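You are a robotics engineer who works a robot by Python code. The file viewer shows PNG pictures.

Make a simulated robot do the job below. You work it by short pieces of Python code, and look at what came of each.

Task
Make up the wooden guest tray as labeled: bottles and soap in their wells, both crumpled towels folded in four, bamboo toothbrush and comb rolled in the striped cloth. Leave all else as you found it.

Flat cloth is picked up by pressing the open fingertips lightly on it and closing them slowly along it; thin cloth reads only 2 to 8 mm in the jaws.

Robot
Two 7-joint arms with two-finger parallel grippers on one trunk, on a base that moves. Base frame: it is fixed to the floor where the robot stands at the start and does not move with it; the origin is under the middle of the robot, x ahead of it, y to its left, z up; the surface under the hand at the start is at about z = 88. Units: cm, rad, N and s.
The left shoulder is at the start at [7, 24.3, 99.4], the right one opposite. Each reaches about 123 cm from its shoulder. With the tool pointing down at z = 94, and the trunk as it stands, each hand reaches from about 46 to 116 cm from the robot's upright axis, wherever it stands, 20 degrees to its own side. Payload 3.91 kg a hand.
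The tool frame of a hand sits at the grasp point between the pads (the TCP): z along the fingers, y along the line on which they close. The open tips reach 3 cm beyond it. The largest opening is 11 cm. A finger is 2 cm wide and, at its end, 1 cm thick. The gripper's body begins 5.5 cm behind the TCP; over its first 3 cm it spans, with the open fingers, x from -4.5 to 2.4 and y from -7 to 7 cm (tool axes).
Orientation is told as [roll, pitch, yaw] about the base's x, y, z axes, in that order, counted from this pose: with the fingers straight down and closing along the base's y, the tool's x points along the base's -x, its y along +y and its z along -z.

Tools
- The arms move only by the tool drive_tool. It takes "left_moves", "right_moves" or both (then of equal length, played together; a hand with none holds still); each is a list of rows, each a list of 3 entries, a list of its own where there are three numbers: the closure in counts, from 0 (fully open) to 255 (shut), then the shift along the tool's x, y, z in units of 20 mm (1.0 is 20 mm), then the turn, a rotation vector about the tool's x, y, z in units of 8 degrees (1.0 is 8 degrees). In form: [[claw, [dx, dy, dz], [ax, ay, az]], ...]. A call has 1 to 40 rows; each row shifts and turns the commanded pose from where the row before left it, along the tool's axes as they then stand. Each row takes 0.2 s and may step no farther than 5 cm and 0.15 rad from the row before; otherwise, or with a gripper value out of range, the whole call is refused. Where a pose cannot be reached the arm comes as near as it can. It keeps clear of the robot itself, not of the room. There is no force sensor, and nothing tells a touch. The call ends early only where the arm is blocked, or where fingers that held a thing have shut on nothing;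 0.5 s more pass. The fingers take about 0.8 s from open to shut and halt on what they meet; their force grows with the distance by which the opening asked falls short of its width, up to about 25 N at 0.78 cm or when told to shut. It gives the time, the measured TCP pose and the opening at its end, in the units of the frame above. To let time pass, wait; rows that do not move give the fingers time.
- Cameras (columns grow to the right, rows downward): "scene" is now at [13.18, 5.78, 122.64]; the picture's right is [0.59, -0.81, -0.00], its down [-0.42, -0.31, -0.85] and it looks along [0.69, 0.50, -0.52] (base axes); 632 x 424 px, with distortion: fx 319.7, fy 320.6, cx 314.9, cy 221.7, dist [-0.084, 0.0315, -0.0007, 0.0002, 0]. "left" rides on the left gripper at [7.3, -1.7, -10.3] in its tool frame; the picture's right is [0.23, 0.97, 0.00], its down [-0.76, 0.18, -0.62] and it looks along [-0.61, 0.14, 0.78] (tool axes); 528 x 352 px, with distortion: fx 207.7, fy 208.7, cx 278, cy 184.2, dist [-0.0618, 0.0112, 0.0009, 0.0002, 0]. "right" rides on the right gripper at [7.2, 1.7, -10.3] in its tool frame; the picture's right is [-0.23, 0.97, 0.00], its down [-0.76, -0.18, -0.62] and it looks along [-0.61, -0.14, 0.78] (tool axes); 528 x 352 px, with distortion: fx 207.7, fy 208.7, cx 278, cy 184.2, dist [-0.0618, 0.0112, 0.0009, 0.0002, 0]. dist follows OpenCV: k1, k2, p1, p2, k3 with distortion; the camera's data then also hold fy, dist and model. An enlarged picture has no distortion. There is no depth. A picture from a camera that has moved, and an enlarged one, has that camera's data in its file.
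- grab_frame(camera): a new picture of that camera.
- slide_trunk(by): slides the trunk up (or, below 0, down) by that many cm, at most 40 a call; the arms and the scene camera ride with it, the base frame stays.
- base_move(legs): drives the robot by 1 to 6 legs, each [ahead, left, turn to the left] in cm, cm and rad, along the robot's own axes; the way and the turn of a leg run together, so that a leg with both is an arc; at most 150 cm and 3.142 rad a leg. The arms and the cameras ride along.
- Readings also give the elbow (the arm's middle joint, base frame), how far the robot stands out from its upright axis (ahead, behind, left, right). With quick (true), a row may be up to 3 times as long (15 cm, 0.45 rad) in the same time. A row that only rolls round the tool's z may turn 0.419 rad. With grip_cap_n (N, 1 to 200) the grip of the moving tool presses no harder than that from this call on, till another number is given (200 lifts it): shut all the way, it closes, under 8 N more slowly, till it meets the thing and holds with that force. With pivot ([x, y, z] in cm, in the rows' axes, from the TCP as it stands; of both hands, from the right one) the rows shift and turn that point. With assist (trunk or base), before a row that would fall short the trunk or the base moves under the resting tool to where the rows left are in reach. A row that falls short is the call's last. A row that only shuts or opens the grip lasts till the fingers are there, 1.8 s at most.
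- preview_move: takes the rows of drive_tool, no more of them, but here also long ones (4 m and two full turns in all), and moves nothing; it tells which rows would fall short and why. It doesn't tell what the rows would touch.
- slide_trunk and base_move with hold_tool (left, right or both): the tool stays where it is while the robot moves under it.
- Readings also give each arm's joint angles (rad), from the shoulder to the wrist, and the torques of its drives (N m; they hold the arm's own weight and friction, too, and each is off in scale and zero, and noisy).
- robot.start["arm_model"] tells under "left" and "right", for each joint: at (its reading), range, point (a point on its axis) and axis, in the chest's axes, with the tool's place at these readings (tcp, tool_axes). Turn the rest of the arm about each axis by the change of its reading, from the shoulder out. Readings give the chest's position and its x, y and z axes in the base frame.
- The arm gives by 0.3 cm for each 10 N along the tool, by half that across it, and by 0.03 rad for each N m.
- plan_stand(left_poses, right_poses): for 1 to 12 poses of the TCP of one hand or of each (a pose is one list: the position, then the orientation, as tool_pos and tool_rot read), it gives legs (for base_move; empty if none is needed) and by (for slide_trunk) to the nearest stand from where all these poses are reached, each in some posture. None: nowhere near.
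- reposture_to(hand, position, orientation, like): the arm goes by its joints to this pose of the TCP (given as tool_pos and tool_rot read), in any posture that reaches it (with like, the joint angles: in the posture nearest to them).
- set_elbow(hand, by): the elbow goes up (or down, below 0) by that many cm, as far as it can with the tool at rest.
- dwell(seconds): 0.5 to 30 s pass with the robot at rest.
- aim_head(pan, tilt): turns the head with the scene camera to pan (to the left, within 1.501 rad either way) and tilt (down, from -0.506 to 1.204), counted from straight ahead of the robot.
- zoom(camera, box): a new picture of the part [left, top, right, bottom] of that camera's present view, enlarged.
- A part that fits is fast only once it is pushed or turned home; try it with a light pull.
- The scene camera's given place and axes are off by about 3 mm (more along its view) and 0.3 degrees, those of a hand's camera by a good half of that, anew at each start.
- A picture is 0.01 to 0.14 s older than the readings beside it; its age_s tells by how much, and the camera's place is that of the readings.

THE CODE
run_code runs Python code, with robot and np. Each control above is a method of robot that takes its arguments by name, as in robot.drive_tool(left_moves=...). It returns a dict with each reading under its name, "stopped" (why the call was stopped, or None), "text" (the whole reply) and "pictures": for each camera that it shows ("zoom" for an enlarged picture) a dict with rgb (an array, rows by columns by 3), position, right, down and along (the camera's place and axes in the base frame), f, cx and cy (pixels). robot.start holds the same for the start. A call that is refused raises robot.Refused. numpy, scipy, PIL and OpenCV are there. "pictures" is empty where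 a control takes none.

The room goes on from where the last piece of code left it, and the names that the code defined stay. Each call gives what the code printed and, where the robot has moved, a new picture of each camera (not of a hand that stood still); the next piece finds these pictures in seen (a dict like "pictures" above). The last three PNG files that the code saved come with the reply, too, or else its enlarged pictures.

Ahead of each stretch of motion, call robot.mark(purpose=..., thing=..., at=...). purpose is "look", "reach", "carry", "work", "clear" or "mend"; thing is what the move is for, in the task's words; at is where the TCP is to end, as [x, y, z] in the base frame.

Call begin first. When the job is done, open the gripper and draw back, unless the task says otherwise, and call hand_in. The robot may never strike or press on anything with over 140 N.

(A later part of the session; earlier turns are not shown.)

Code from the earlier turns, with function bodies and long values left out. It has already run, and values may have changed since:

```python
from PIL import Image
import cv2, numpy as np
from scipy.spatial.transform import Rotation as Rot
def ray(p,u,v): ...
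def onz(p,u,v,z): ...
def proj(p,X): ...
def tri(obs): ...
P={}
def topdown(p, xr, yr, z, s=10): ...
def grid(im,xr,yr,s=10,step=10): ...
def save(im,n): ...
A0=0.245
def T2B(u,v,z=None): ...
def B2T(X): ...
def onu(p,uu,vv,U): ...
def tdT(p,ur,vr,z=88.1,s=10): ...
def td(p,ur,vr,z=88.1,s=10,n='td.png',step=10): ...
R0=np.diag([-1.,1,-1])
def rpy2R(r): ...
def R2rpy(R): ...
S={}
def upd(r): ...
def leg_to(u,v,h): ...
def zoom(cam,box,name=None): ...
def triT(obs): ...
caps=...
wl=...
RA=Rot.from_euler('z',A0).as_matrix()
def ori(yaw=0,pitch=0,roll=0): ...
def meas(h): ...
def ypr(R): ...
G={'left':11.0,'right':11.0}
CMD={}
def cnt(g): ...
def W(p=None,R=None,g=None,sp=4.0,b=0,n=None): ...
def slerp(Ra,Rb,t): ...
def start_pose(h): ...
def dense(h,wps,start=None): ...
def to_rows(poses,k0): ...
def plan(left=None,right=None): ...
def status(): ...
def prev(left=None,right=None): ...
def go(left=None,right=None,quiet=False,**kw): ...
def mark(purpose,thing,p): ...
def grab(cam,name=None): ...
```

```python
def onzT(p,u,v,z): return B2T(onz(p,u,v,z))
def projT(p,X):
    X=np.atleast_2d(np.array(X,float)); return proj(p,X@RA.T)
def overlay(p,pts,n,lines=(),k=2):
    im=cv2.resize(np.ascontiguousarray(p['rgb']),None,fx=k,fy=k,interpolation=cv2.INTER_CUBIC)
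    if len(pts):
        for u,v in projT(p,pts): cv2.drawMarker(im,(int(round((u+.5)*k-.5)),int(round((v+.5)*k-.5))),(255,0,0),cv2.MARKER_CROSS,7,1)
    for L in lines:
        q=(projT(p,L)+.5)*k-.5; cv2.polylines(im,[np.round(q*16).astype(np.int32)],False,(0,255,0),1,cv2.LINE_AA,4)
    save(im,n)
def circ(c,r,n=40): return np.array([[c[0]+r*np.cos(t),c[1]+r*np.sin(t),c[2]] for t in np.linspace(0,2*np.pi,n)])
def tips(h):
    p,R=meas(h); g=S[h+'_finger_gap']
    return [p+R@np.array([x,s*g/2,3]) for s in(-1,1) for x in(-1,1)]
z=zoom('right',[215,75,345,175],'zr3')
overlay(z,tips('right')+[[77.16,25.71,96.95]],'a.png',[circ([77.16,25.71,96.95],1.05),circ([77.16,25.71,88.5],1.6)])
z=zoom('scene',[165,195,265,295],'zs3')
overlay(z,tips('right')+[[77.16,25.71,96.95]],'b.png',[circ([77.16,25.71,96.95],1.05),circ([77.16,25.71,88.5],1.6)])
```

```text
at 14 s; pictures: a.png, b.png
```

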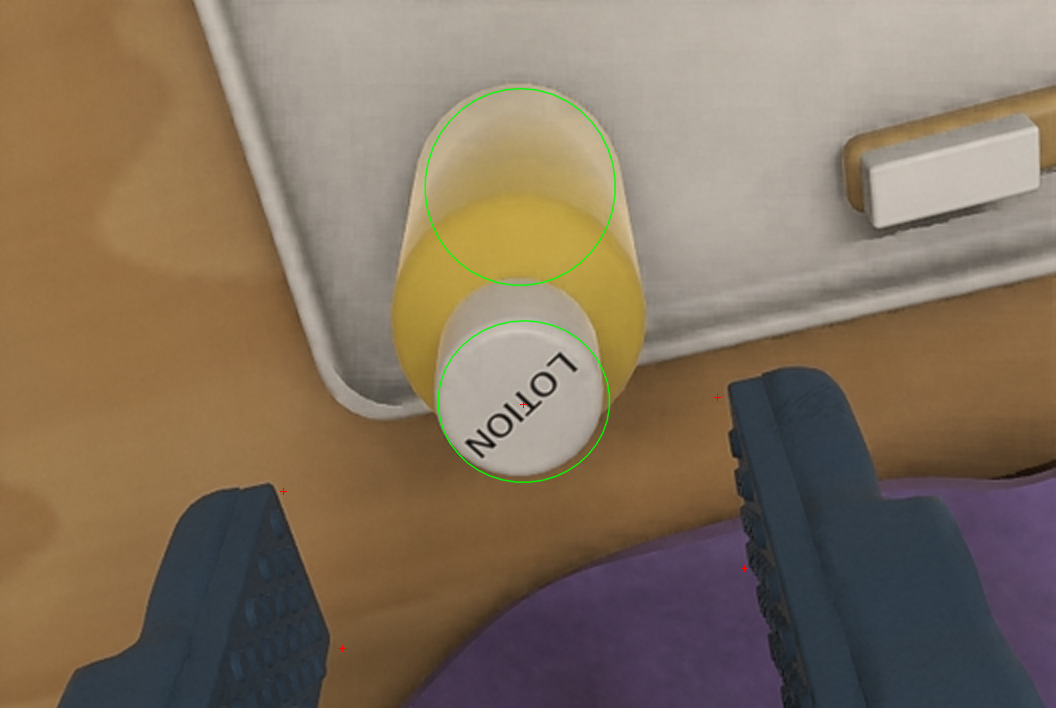

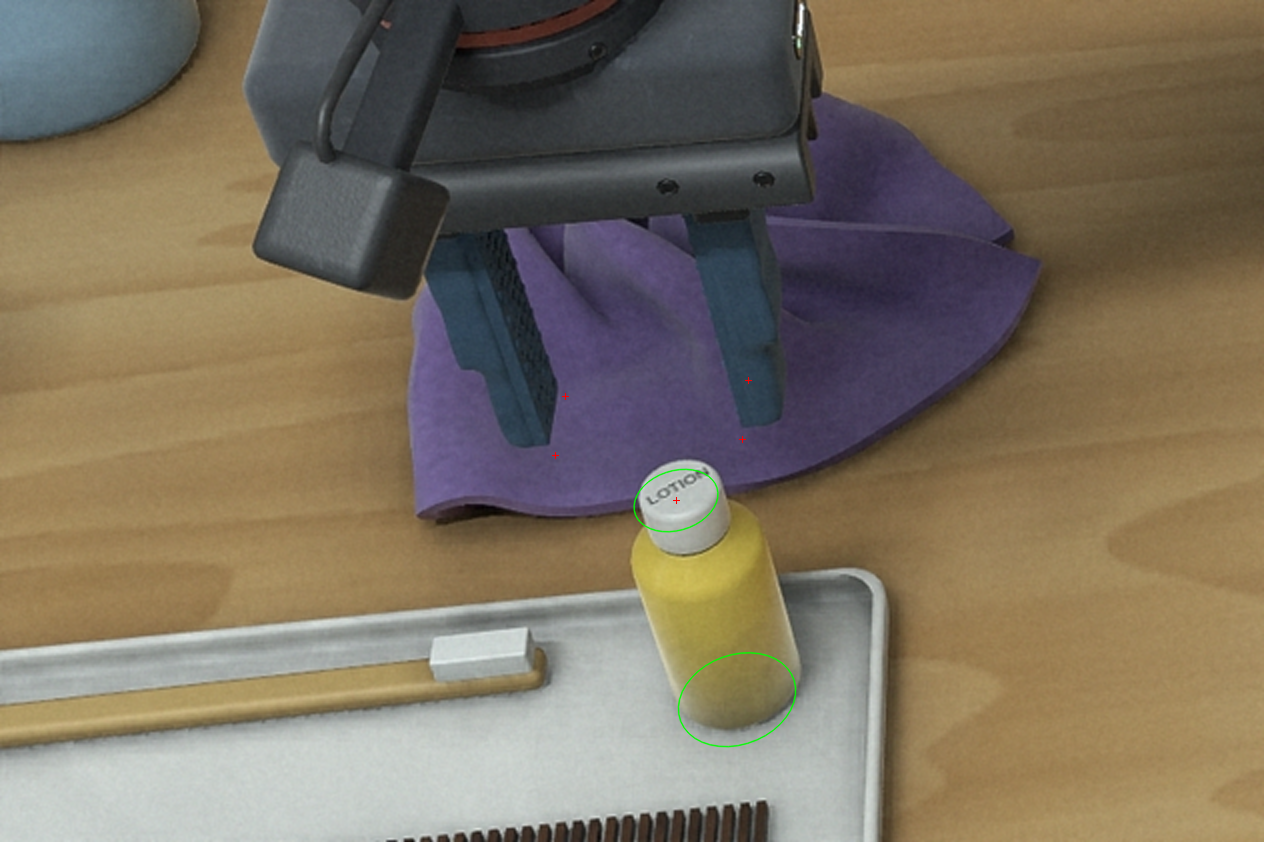

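```python
go(right=[W([77.17,25.68,98.4],ori(),sp=2),W(g=0,n=1)])
print('gap',S['right_finger_gap'])
mark('carry','LOTION bottle',[81.9,-59.6,98.9])
go(right=[W([77.5,24,108],sp=3,b=6),W([81.9,-59.6,107.5],sp=4.8,b=3),W([81.9,-59.6,104],sp=2)])
P['r4']=grab('right')
z=zoom('right',[205,20,355,170],'zr4')
```

```text
t 15.8 right 4 rows p [77.11 25.62 98.47] err [-0.06 -0.06  0.07] ypr [ 0.06  0.23 -0.17] gap 1.95 q [ 1.62  0.26 -1.81  1.92 -1.61  1.33 -1.5 ]
gap 1.95
t 21.4 right 23 rows p [ 82.17 -59.54 103.79] err [ 0.27  0.06 -0.21] ypr [ 0.06 -0.11 -0.11] gap 1.95 q [ 1.73  1.46 -1.82  1.67 -1.57  1.47 -2.94]
at 21 s; pictures: scene, right, 036_zoom.png
```

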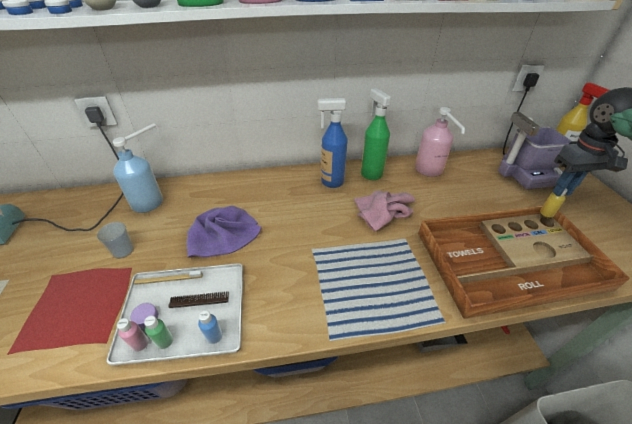

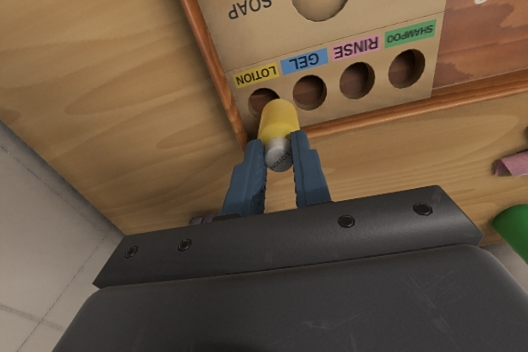

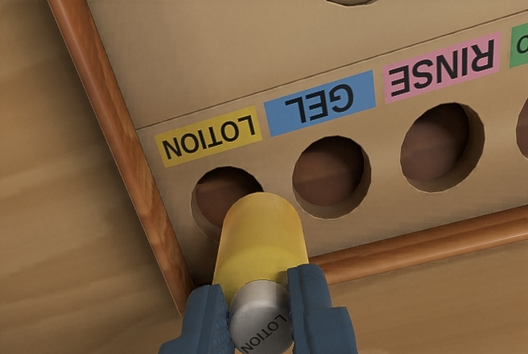

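```python
z=zoom('right',[235,20,440,175],'zr4b')
p,R=meas('right')
def axis_circ(h,d,r,off=(0,0)):
    p,R=meas(h); return np.array([p+R@np.array([off[0]+r*np.cos(t),off[1]+r*np.sin(t),d]) for t in np.linspace(0,2*np.pi,40)])
WL={'shampoo':[81.54,-44.58,91.4],'rinse':[81.64,-49.56,91.4],'gel':[81.79,-54.54,91.4],'lotion':[81.92,-59.5,91.4]}
overlay(z,tips('right'),'a.png',[circ(c,1.83) for c in WL.values()]+[axis_circ('right',10,1.6),axis_circ('right',1.5,1.0)])
z=zoom('scene',[490,150,610,270],'zs4')
overlay(z,tips('right'),'b.png',[circ(c,1.83) for c in WL.values()]+[axis_circ('right',10,1.6),axis_circ('right',1.5,1.0)])
print(S['robot x, y, heading'],S['chest position'],S['chest axes'])
```

```text
[12.81, 15.64, 0.236] [13.38, 15.66, 127.4] [[0.9726, 0.2324, -0.0052], [-0.2324, 0.9726, 0.0004], [0.0052, 0.0008, 1.0]]
at 21 s; pictures: a.png, b.png
```

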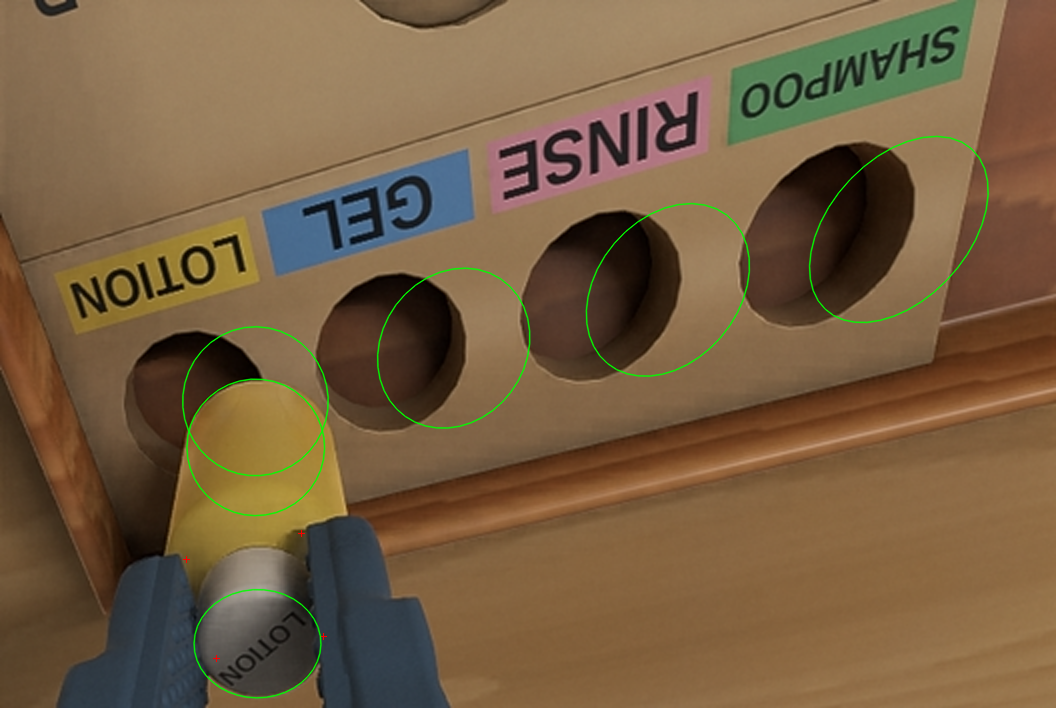

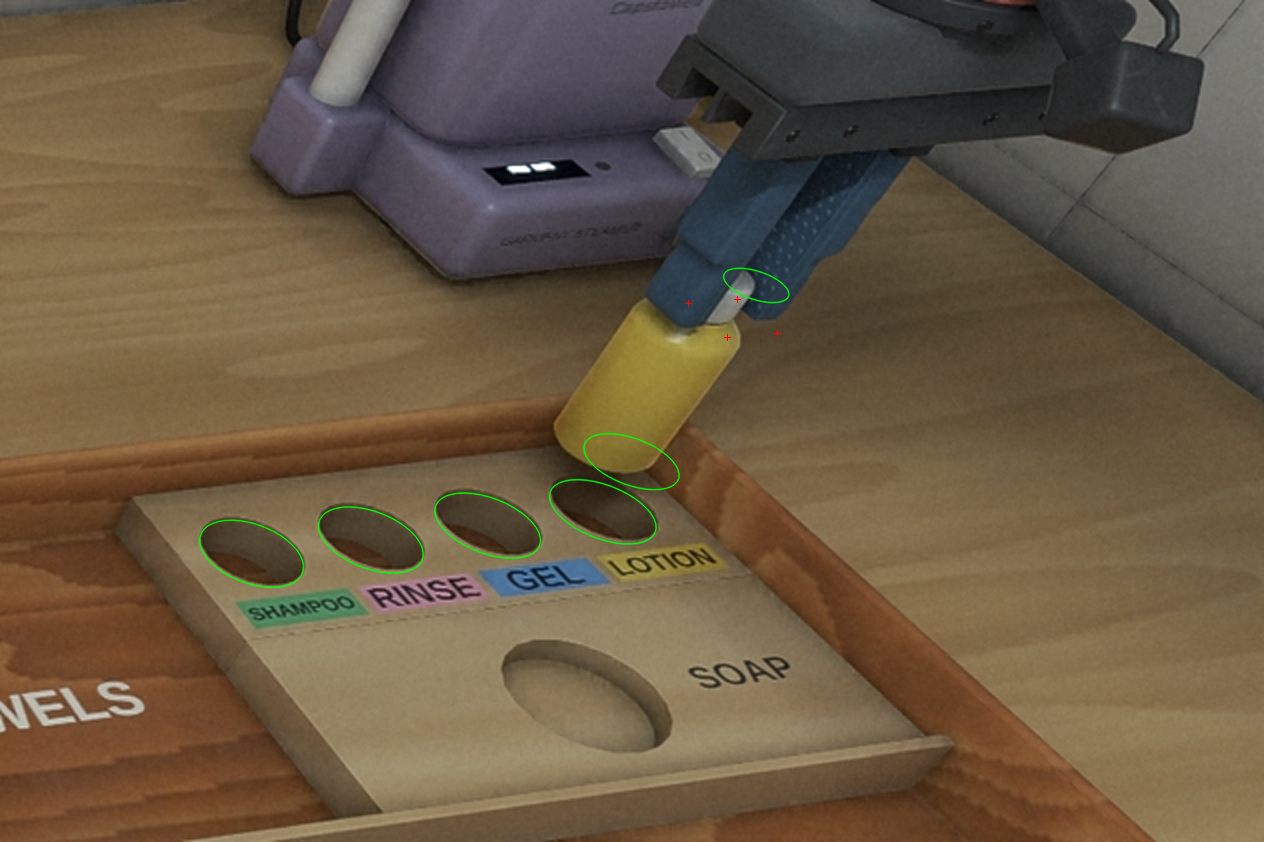

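```python
from scipy.optimize import least_squares
h=lambda a,b:(a/2-.25,b/2-.25)
OBS=[] # (point, picture, cam, u, v)
def add(pt,*o):
    for nm,uv in o: OBS.append((pt,nm,uv))
CAMOF=lambda nm: 'right' if nm.startswith(('zr','r')) else 'left' if nm.startswith(('zl','l')) else 'scene'
add('w_sh',('z2_wells',(129,156)),('zr2_wells',(247,171)),('zr4b',h(828,234)),('zs4',h(252,550)))
add('w_ri',('z2_wells',(215,146)),('zr2_wells',(180,195)),('zr4b',h(601,296)),('zs4',h(371,537)))
add('w_ge',('z2_wells',(299,136)),('zr2_wells',(116,219)),('zr4b',h(391,353)),('zs4',h(488,523)))
add('w_lo',('z2_wells',(382,126)),('zr2_wells',(53,242)),('zs4',h(603,510)))
add('blk',('z2_wells',(44,116)),('zr2_wells',(345,219)),('zr4b',h(934,360)),('zs4',h(134,497)))
add('lab1',('z2_wells',(118,194)),('zr2_wells',(235,111)),('zr4b',h(963,78)),('zs4',h(237,602)))
add('cap_lo',('zr3',h(520,402)),('zs3',h(683,487)),('z2_sup',(471,30)),('zl2_sup',(72,182)))
add('tb1',('zr3',h(876,229)),('zs3',h(528,628)),('z2_sup',(411,86)))
add('tb2',('zr3',h(1039,183)),('zs3',h(430,637)),('z2_sup',(372,90)))
add('soap',('z2_sup',(207,234)),('zl2_sup',(352,88)))
add('c1',('z2_sup',(507,156)),('zl2_sup',(128,101)))
add('c2',('z2_sup',(304,177)),('zl2_sup',(320,147)))
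add('red',('z2_sup',(169,78)),('zl2_sup',(499,320)))
add('red2',('z2_sup',(73,345)),('zl2_sup',(463,32)))
FIX=[]
p,R=meas('right'); FIX.append((RA@(p+R@np.array([0,0,10.])),'zs4',h(604,443)))
def corr(p,x):
    M=np.stack([p['right'],p['down'],p['along']],1); M2=M@Rot.from_rotvec(np.radians(x[:3])).as_matrix()
    q=dict(p); q['position']=np.array(p['position'])+M@x[3:6]; q['right'],q['down'],q['along']=M2.T; return q
def ba():
    names=sorted({o[0] for o in OBS}); X0=[tri([(P[n],*uv) for q,n,uv in OBS if q==k])[0] for k in names]
    ci={'scene':0,'right':1,'left':2}
    def res(x):
        c=x[:18].reshape(3,6);X=x[18:].reshape(-1,3);r=[]
        for q,n,uv in OBS:
            pc=corr(P[n],c[ci[CAMOF(n)]]); r+=list((proj(pc,X[names.index(q)])[0]-uv)/P[n]['f']/0.0018)
        for Xf,n,uv in FIX:
            pc=corr(P[n],c[ci[CAMOF(n)]]); r+=list((proj(pc,Xf)[0]-uv)/P[n]['f']/0.0018)
        r+=list(c[0]/[.3,.3,.3,.3,.3,.5])+list(c[1]/[.17,.17,.17,.1,.1,.15])+list(c[2]/[.17,.17,.17,.17,.17,.25])
        return np.array(r)
    s=least_squares(res,np.r_[np.zeros(18),np.ravel(X0)],loss='soft_l1')
    c=s.x[:18].reshape(3,6);print(c,'rms',np.sqrt(np.mean(s.fun**2)))
    PT={k:B2T(X) for k,X in zip(names,s.x[18:].reshape(-1,3))}
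    for k in names: print(k,PT[k])
    return dict(zip(ci,c)),PT
CAL,PT=ba()
for uv in [h(828,234),h(601,296),h(391,353),h(196,403)]: print(onzT(P['zr4b'],*uv,91.0))
```

```text
[[-0.21  0.24  0.15 -0.04  0.16 -0.57]
 [ 0.01 -0.1  -0.09 -0.05 -0.   -0.03]
 [-0.    0.03  0.06  0.01 -0.02  0.06]] rms 0.32827143156653665
blk [ 84.92 -42.7   90.61]
c1 [72.87 24.47 88.74]
c2 [72.85 37.58 88.71]
cap_lo [77.19 25.57 96.71]
lab1 [ 78.89 -43.49  90.63]
red [83.25 49.08 87.96]
red2 [63.48 49.15 87.86]
soap [68.32 41.97 90.32]
tb1 [78.61 31.15 89.95]
tb2 [78.37 33.64 90.27]
w_ge [ 81.69 -56.02  90.48]
w_lo [ 81.8  -61.04  90.53]
w_ri [ 81.53 -50.88  90.54]
w_sh [ 81.38 -45.74  90.57]
[ 81.3  -45.87  91.  ]
[ 81.45 -50.92  91.  ]
[ 81.59 -55.97  91.  ]
[ 81.66 -60.99  91.  ]
at 21 s; pictures: none, as the robot has not moved
```

```python
_onzT0=onzT
def cal(p,cam): return corr(p,CAL[cam])
def zoom(cam,box,name=None):
    p=cal(robot.zoom(camera=cam,box=[int(b) for b in box])['pictures']['zoom'],cam)
    if name: P[name]=p
    return p
def grab(cam,name=None):
    p=cal(robot.grab_frame(camera=cam)['pictures'][cam],cam)
    if name:P[name]=p
    return p
WL={'shampoo':[81.35,-45.82,90.85],'rinse':[81.5,-50.89,90.85],'gel':[81.64,-55.97,90.85],'lotion':[81.75,-61.02,90.85]}
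mark('carry','LOTION bottle',[81.75,-61.02,98.8])
go(right=[W([81.75,-61.02,101.7],ori(-6),n=3)])
z=zoom('right',[235,50,355,170],'zr5')
overlay(z,[],'a.png',[circ(c,1.85) for c in WL.values()]+[axis_circ('right',10,1.6)])
z=zoom('scene',[510,170,590,250],'zs5')
overlay(z,[],'b.png',[circ(c,1.85) for c in WL.values()]+[axis_circ('right',10,1.6)],k=1)
```

```text
t 22.4 right 3 rows p [ 81.81 -61.   101.73] err [0.06 0.02 0.03] ypr [-5.73  0.11  0.11] gap 1.95 q [ 1.7   1.46 -1.83  1.65 -1.57  1.44 -2.87]
at 22 s; pictures: scene, right, a.png, b.png
```

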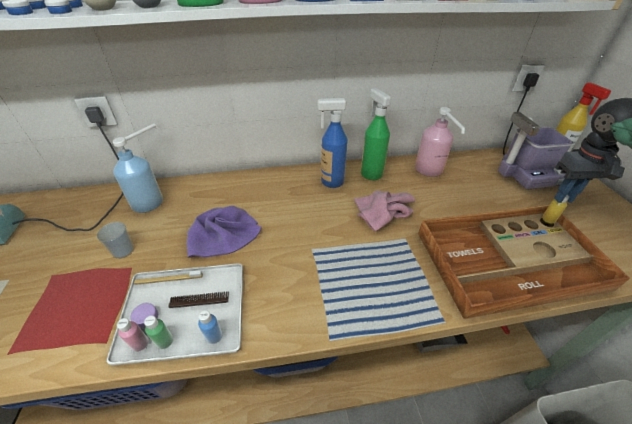

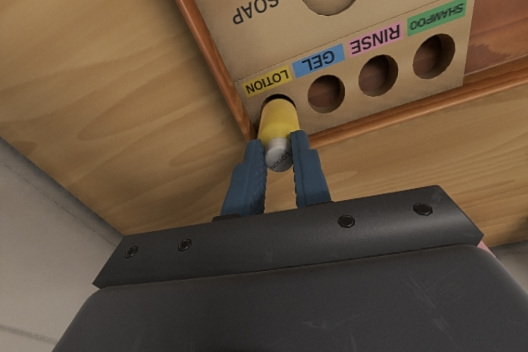

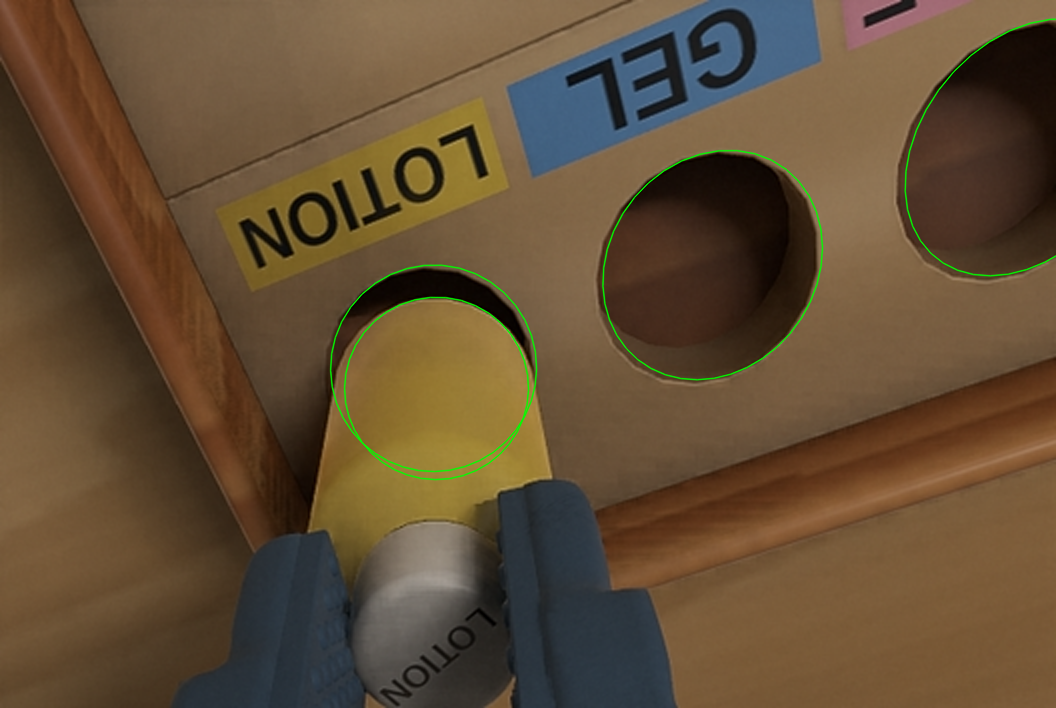

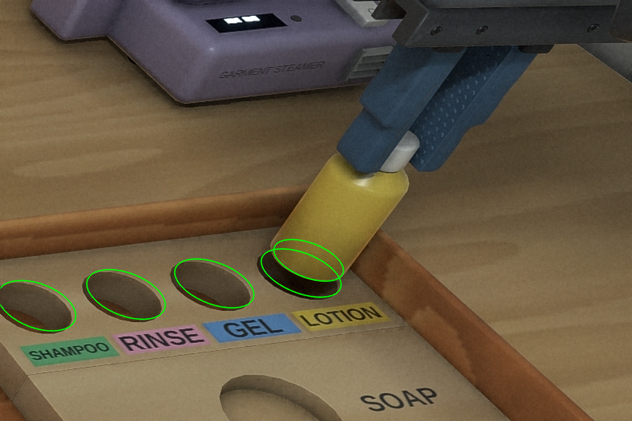

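```python
go(right=[W([81.78,-61.04,98.85],sp=1.2)])
print(S['right_joint torques'])
mark('clear','LOTION bottle',[81.78,-61.04,104])
go(right=[W(g=4.0,n=1)])
P['zr6']=zoom('right',[215,50,365,190])
mark('reach','GEL bottle',[62.5,26.95,98.4])
go(right=[W([81.7,-61.0,106],sp=3.5,b=3),W([62.5,26.95,107],ori(0),sp=4.8,b=3),W([62.5,26.95,102.5],sp=2.5)])
z=zoom('right',[215,75,345,175],'zr7')
overlay(z,[],'a.png',[circ([62.5,26.95,96.8],1.0),circ([62.5,26.95,88.4],1.6)],k=1)
Image.fromarray(P['zr6']['rgb']).save('b.png')
```

```text
t 23.5 right 3 rows p [ 81.72 -60.99  98.8 ] err [-0.06  0.05 -0.05] ypr [-5.73  0.11  0.  ] gap 1.95 q [ 1.66  1.46 -1.84  1.64 -1.57  1.38 -2.87]
[20.4, -0.65, 17.17, -3.72, 0.03, -0.14, 0.64]
t 24.4 right 1 rows p [ 81.72 -61.01  98.85] err [ 0.   -0.02  0.05] ypr [-5.73  0.23  0.  ] gap 3.96 q [ 1.66  1.46 -1.84  1.64 -1.57  1.39 -2.87]
t 30.1 right 23 rows p [ 62.64  26.83 102.54] err [ 0.14 -0.12  0.04] ypr [-0.06 -0.17  0.17] gap 3.96 q [ 1.67  0.21 -1.77  2.18 -1.61  1.37 -1.19]
at 30 s; pictures: scene, right, a.png, b.png
```

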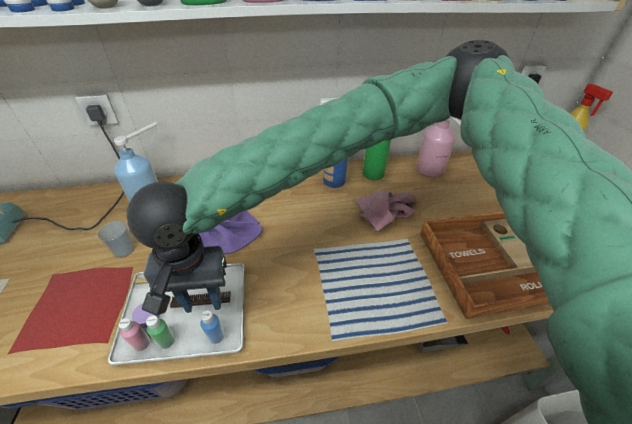

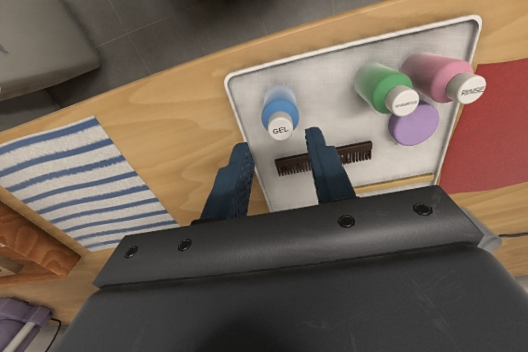

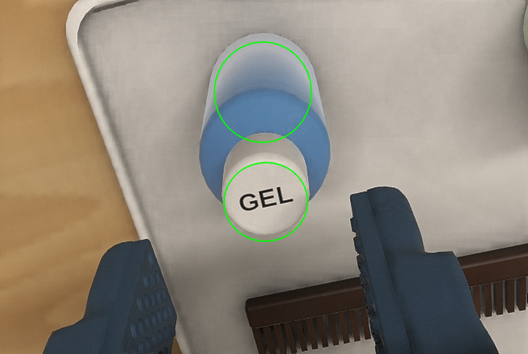

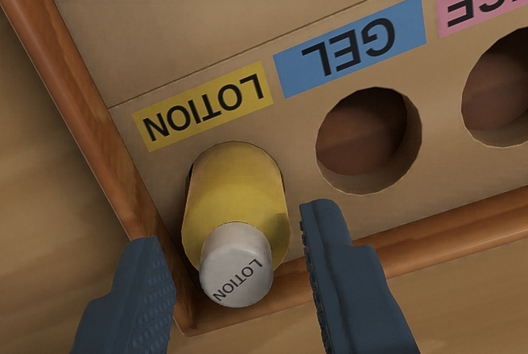

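```python
c=onzT(P['zr7'],266,197,96.8); print(c)
P['r7']=grab('right'); zz=zoom('right',[345,30,505,160],'zr7b')
def pick_bottle(name,c,well,yaw=-6):
    go(right=[W([c[0],c[1],98.4],ori(),sp=2),W(g=0,n=1)])
    if not 1.6<S['right_finger_gap']<2.4: print('bad grip');return False
    w=WL[well]
    mark('carry',name,[w[0],w[1],98.8])
    go(right=[W([c[0]+.3,c[1]-.5,109],sp=3,b=3),W([w[0],w[1],108],ori(yaw),sp=4.8,b=3),W([w[0],w[1],104],sp=2.5),W([w[0],w[1],101.8],sp=1.3)])
    z=zoom('right',[215,50,345,170],'zrw')
    overlay(z,[],'a.png',[circ(q,1.85) for q in WL.values()]+[axis_circ('right',10,1.6)],k=1)
    return True
pick_bottle('GEL bottle',c,'gel')
Image.fromarray(zz['rgb']).save('b.png')
```

```text
[62.36 27.   96.8 ]
t 32.2 right 4 rows p [62.39 27.13 98.39] err [ 0.03  0.13 -0.01] ypr [-0.06  0.   -0.17] gap 1.92 q [ 1.62  0.2  -1.81  2.16 -1.67  1.35 -1.18]
t 38.2 right 25 rows p [ 81.61 -55.93 101.79] err [-0.03  0.04 -0.01] ypr [-5.84  0.    0.11] gap 1.92 q [ 1.71  1.45 -1.84  1.74 -1.58  1.44 -2.77]
at 38 s; pictures: scene, right, a.png, b.png
```

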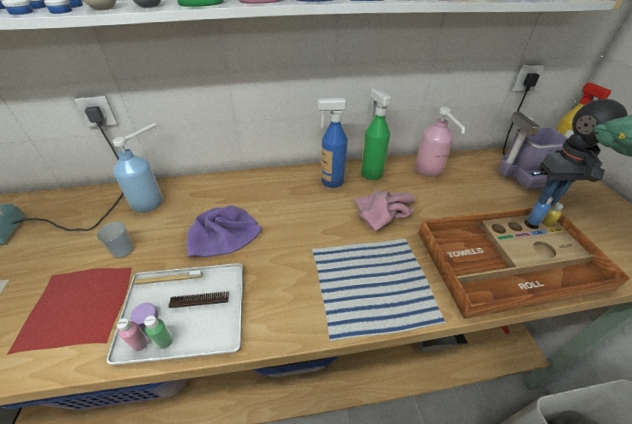

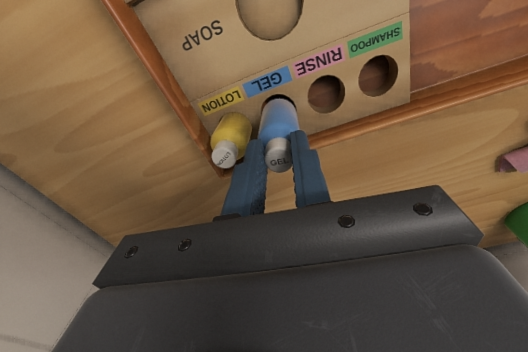

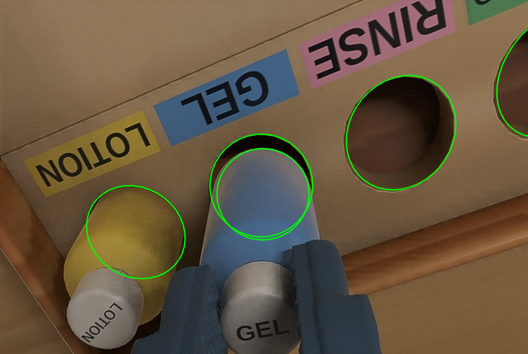

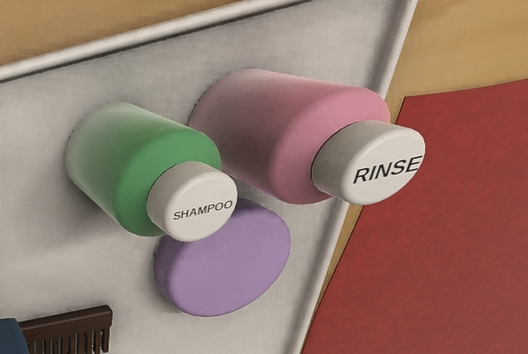

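```python
cr=triT([(P['zr7b'],384,167),(cal(P['z2_sup'],'scene'),134,271)]);cs=triT([(P['zr7b'],202,210),(cal(P['z2_sup'],'scene'),232,261)]);print(cr,cs)
cr=cr[0];cs=cs[0]
def set_bottle(name,well,nxt,c,zc=102.5,g=4.0):
    w=WL[well]
    go(right=[W([w[0]+.03,w[1],98.8],sp=1.2)])
    mark('clear',name,[w[0],w[1],104])
    go(right=[W(g=3.6,n=1)],quiet=True)
    z6=zoom('right',[175,50,365,190])
    mark('reach',nxt,[c[0],c[1],98.4])
    go(right=[W([w[0],w[1],106],sp=3.5,b=3),W([c[0],c[1],107],ori(0),g,sp=4.8,b=3),W([c[0],c[1],zc],sp=2.5)])
    Image.fromarray(z6['rgb']).save('b.png')
    z=zoom('right',[215,75,345,175],'zr7')
    overlay(z,[],'a.png',[circ([c[0],c[1],96.8],1.0),circ([c[0],c[1],88.4],1.6)],k=1)
set_bottle('GEL bottle','gel','RINSE bottle',cr,g=3.8)
```

```text
(array([62.16, 41.67, 97.17]), [0.02, 0.02]) (array([62.55, 37.14, 96.44]), [0.07, 0.07])
t 39.3 right 3 rows p [ 81.62 -55.98  98.74] err [-0.05 -0.01 -0.06] ypr [-5.84  0.    0.11] gap 1.92 q [ 1.67  1.44 -1.85  1.73 -1.59  1.38 -2.77]
t 45.9 right 25 rows p [ 62.47  41.69 102.23] err [ 0.31  0.02 -0.27] ypr [-0.34  0.   -0.23] gap 3.6 q [ 1.64 -0.06 -1.73  1.91 -1.57  1.4  -1.18]
at 46 s; pictures: scene, right, b.png, a.png
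```

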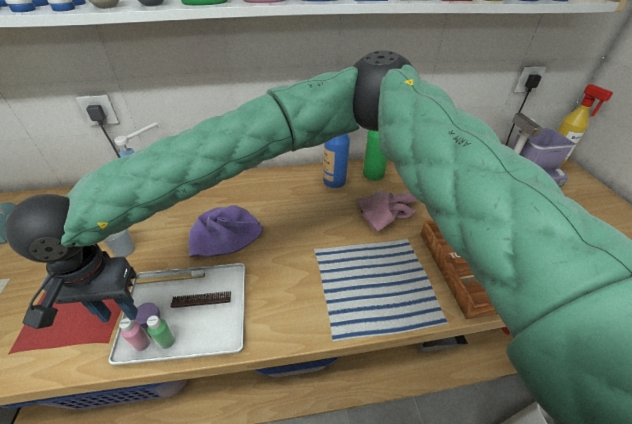

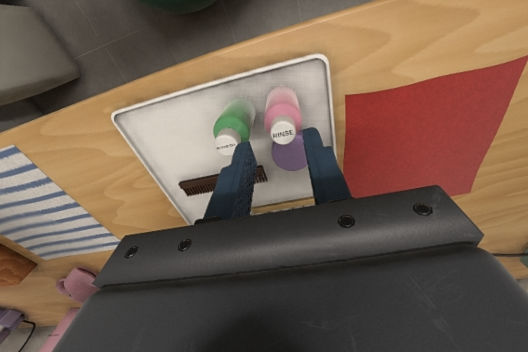

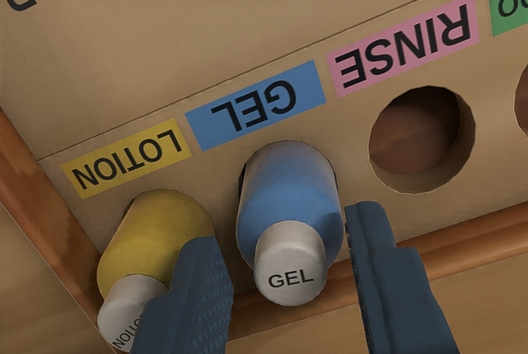

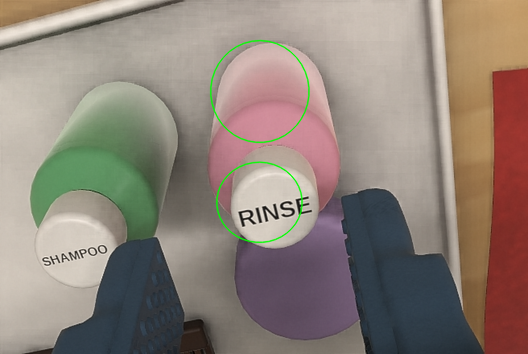

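```python
c=onzT(P['zr7'],275,211,96.8); cs=onzT(P['zr7'],75,253,96.8); print(c,cs)
pick_bottle('RINSE bottle',c,'rinse')
```

```text
[62.44 41.99 96.8 ] [62.38 36.97 96.8 ]
t 47.4 right 3 rows p [62.36 41.95 98.4 ] err [-0.08 -0.05  0.  ] ypr [ 0.17 -0.23 -0.  ] gap 1.92 q [ 1.6  -0.07 -1.78  1.9  -1.62  1.36 -1.18]
t 53.8 right 27 rows p [ 81.63 -50.87 101.73] err [ 0.13  0.02 -0.07] ypr [-5.84  0.    0.11] gap 1.92 q [ 1.66  1.43 -1.78  1.81 -1.59  1.44 -2.67]
at 54 s; pictures: scene, right, a.png
```

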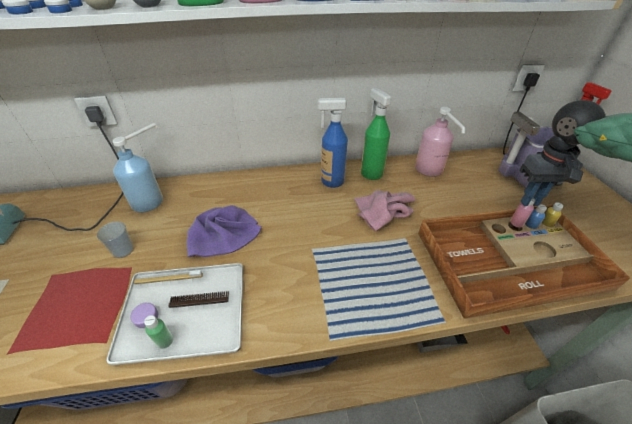

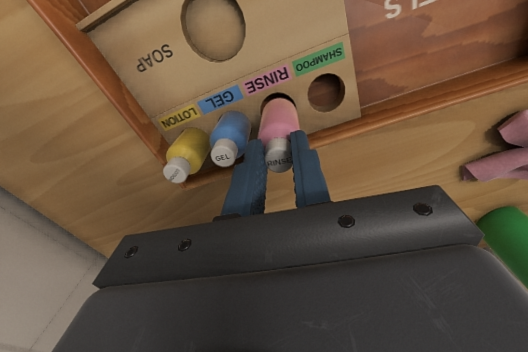

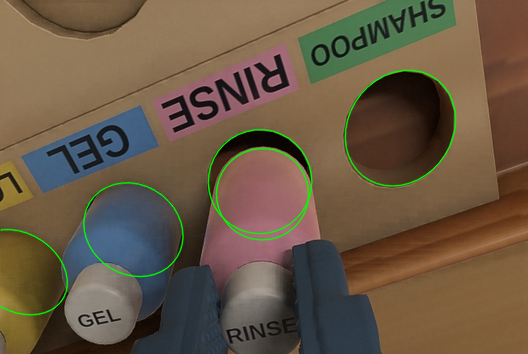

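```python
zoom('right',[150,0,290,94],'zr_soapwell')
set_bottle('RINSE bottle','rinse','SHAMPOO bottle',cs,g=3.6)
Image.fromarray(P['zr_soapwell']['rgb']).save('c.png')
```

```text
t 54.8 right 3 rows p [ 81.48 -50.85  98.77] err [-0.05  0.04 -0.03] ypr [-5.84  0.    0.11] gap 1.92 q [ 1.65  1.42 -1.83  1.81 -1.6   1.38 -2.67]
t 61.2 right 23 rows p [ 62.61  36.91 102.28] err [ 0.23 -0.06 -0.22] ypr [-0.34  0.    0.11] gap 3.6 q [ 1.62  0.03 -1.72  2.   -1.59  1.41 -1.18]
at 61 s; pictures: scene, right, b.png, a.png, c.png
```

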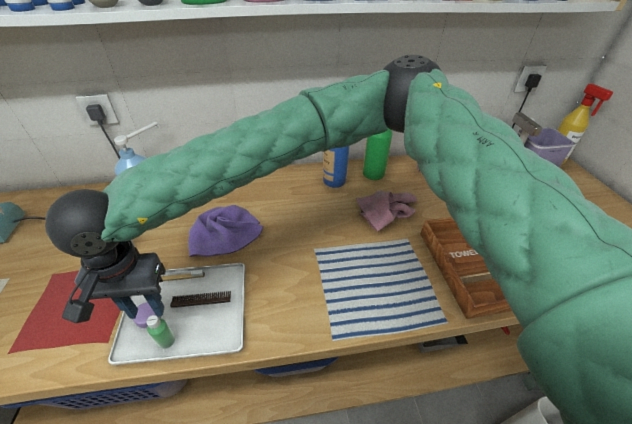

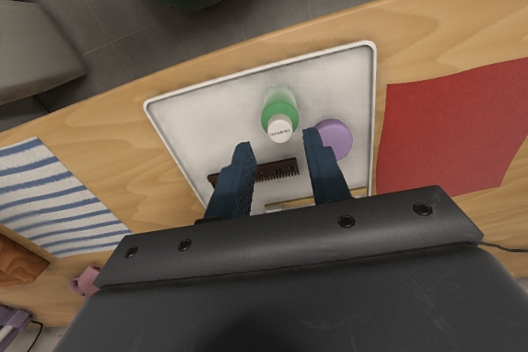

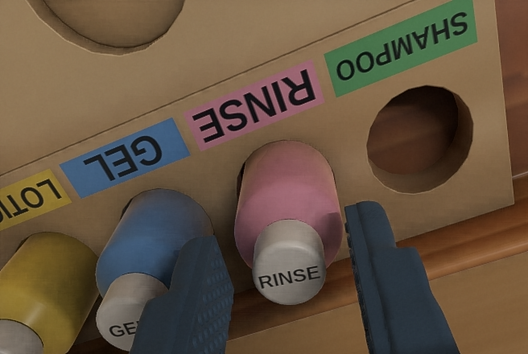

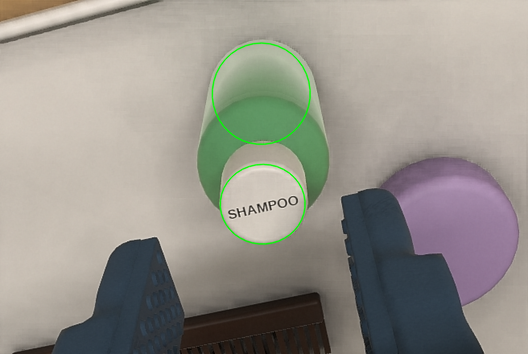

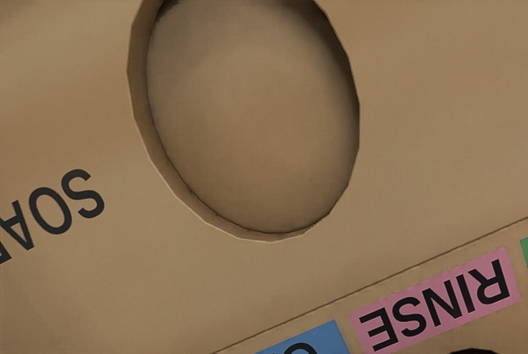

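```python
zoom('right',[290,95,380,175],'zr_soap1')
zoom('scene',[115,285,185,350],'zs_soap1')
pick_bottle('SHAMPOO bottle',cs,'shampoo')
zoom('scene',[110,285,180,345],'zs_soap2')
td(P['zr_soapwell'],(69,78),(-58,-48),90.85,50,'b.png',step=1)
overlay(P['zs_soap2'],[],'c.png',[circ([68.3,42,90.3],2.4),circ([68.3,42,88.3],2.4)],k=1)
```

```text
t 62.4 right 3 rows p [62.33 36.9  98.4 ] err [-0.05 -0.06  0.  ] ypr [ 0.29 -0.23 -0.23] gap 1.92 q [ 1.59  0.02 -1.77  1.99 -1.65  1.39 -1.18]
t 68.4 right 25 rows p [ 81.31 -45.73 101.78] err [-0.04  0.09 -0.02] ypr [-5.84 -0.11  0.  ] gap 1.95 q [ 1.64  1.4  -1.77  1.89 -1.6   1.44 -2.56]
at 68 s; pictures: scene, right, a.png, b.png, c.png
```

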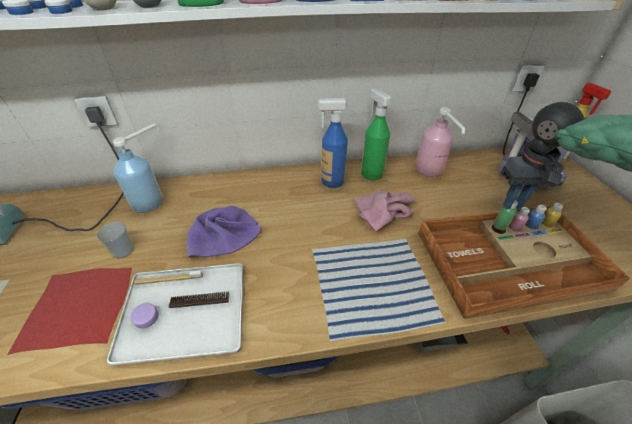

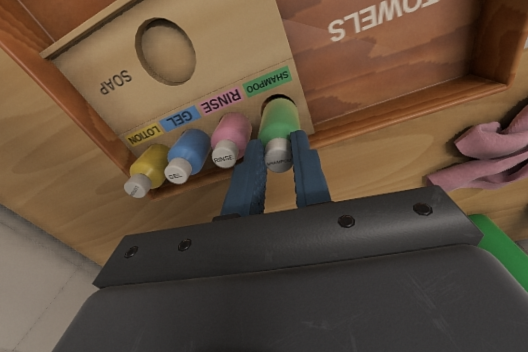

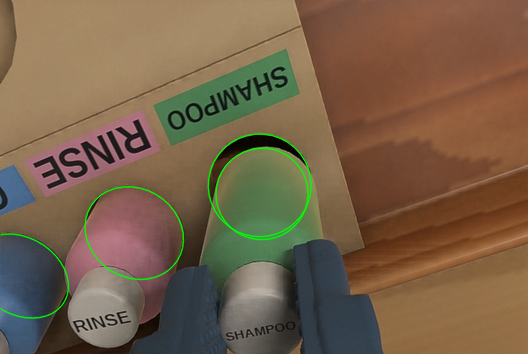

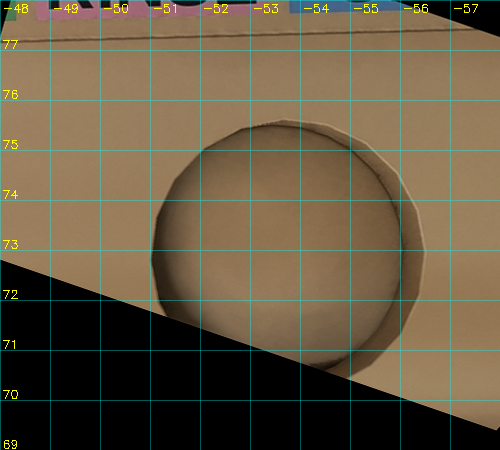

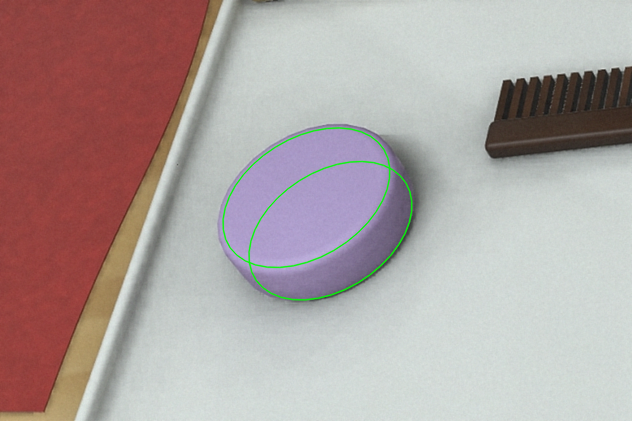

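```python
grab('right','r_tray1'); zoom('right',[115,0,225,100],'zr_soapwell2')
w=WL['shampoo']
go(right=[W([w[0]+.03,w[1],98.8],sp=1.2)])
mark('clear','SHAMPOO bottle',[w[0],w[1],104])
go(right=[W(g=3.6,n=1)],quiet=True)
z6=zoom('right',[135,50,365,200]);Image.fromarray(z6['rgb']).save('b.png')
mark('reach','soap',[68.3,42,92.4])
go(right=[W([w[0],w[1],105],sp=3.5,b=3),W([68.3,42,103],ori(0),7.2,sp=4.8,b=3),W([68.3,42,97],sp=2.5)])
z=zoom('right',[205,65,355,175],'zr8')
overlay(z,[],'a.png',[circ([68.3,42,90.2],2.5),circ([68.3,42,88.3],2.5)],k=1)
td(P['zr_soapwell2'],(69,78),(-58,-48),90.85,50,'c.png',step=1)
```

```text
t 69.4 right 3 rows p [ 81.47 -45.78  98.81] err [0.09 0.04 0.01] ypr [-5.84 -0.11  0.  ] gap 1.95 q [ 1.6   1.39 -1.78  1.88 -1.62  1.39 -2.56]
t 75.6 right 23 rows p [68.55 42.   96.86] err [ 0.25 -0.   -0.14] ypr [-0.34 -0.23 -0.11] gap 7.14 q [ 1.54 -0.04 -1.75  1.79 -1.66  1.41 -1.3 ]
at 76 s; pictures: scene, right, b.png, a.png, c.png
```

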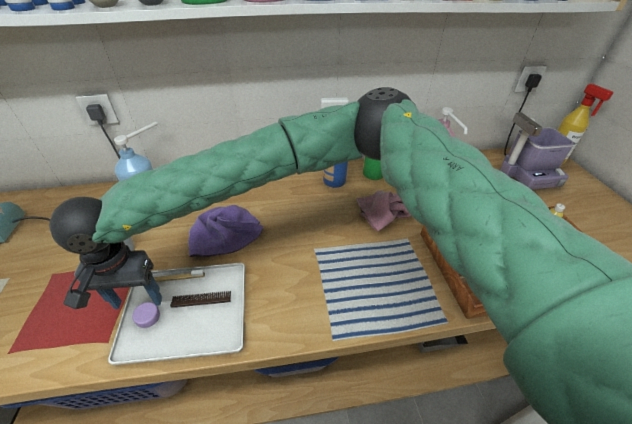

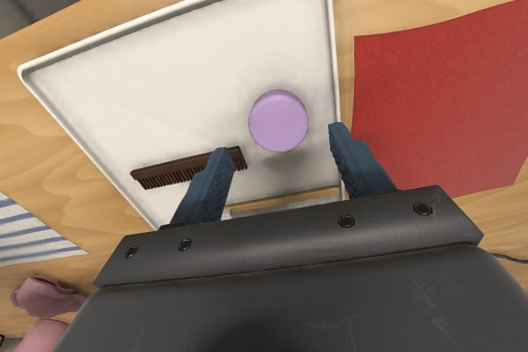

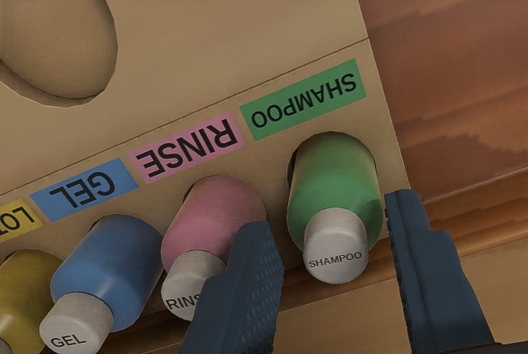

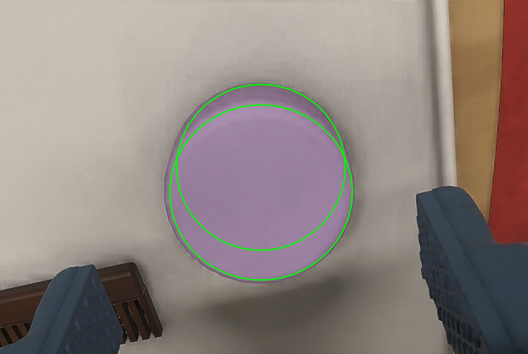

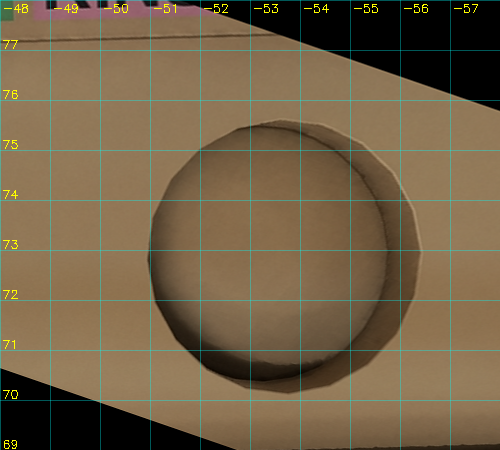

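```python
go(right=[W([68.3,41.96,92.35],ori(),6.4,sp=2),W(g=0,n=1)],grip_cap_n=12)
mark('carry','soap',[72.88,-53.72,93.9])
go(right=[W([68.4,41.5,101.5],sp=3,b=3),W([72.88,-53.72,101.5],ori(-4),sp=4.8,b=2.5),W([72.88,-53.72,97.5],sp=2.2),W([72.88,-53.72,95.6],sp=1.3)])
z=zoom('right',[205,65,355,200],'zr9')
overlay(z,[],'a.png',[circ([72.88,-53.72,90.85],2.72),axis_circ('right',2.1,2.5),axis_circ('right',4.05,2.5)],k=2)
```

```text
t 77.3 right 4 rows p [68.33 41.95 92.41] err [ 0.03 -0.01  0.06] ypr [ 0.06  0.23 -0.  ] gap 4.95 q [ 1.49 -0.04 -1.79  1.77 -1.7   1.37 -1.31]
t 83.8 right 27 rows p [ 72.97 -53.71  95.4 ] err [ 0.09  0.01 -0.2 ] ypr [-3.61  0.    0.  ] gap 4.95 q [ 1.55  1.58 -1.8   1.92 -1.66  1.33 -2.74]
at 84 s; pictures: scene, right, a.png
```

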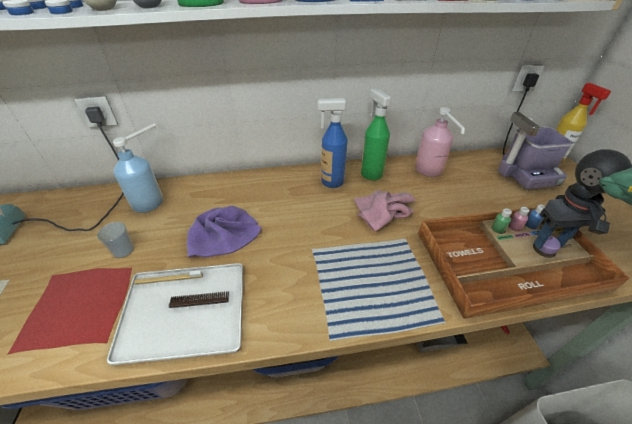

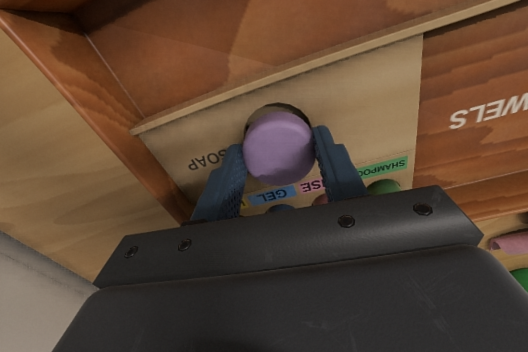

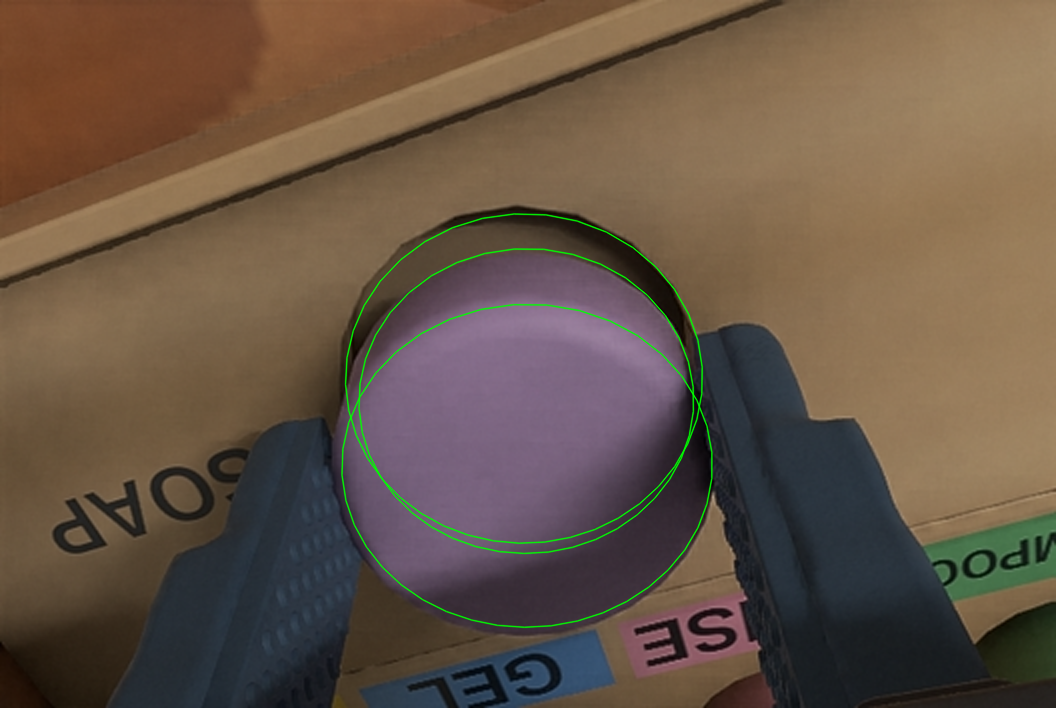

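```python
grab('right','r_tray2')
go(right=[W([72.78,-53.72,93.98],sp=0.8)])
mark('clear','soap',[72.8,-53.7,102])
go(right=[W(g=6.2,n=1),W(n=1),W([72.8,-53.7,102],sp=3)],grip_cap_n=200)
grab('right','r_tray3')
a=zoom('right',[205,40,355,170])
b=zoom('scene',[175,195,275,262],'zs_pur')
c=zoom('scene',[340,180,430,240],'zs_pink')
```

```text
t 84.5 right 2 rows p [ 72.74 -53.71  94.  ] err [-0.04  0.01  0.02] ypr [-3.61  0.11 -0.  ] gap 4.95 q [ 1.53  1.57 -1.81  1.92 -1.67  1.31 -2.73]
t 86.6 right 5 rows p [ 72.85 -53.75 101.98] err [ 0.05 -0.05 -0.02] ypr [-4.13  0.23  0.11] gap 6.24 q [ 1.58  1.6  -1.7   1.94 -1.61  1.46 -2.73]
at 87 s; pictures: scene, right, 096_zoom.png, 097_zoom.png, 098_zoom.png
```

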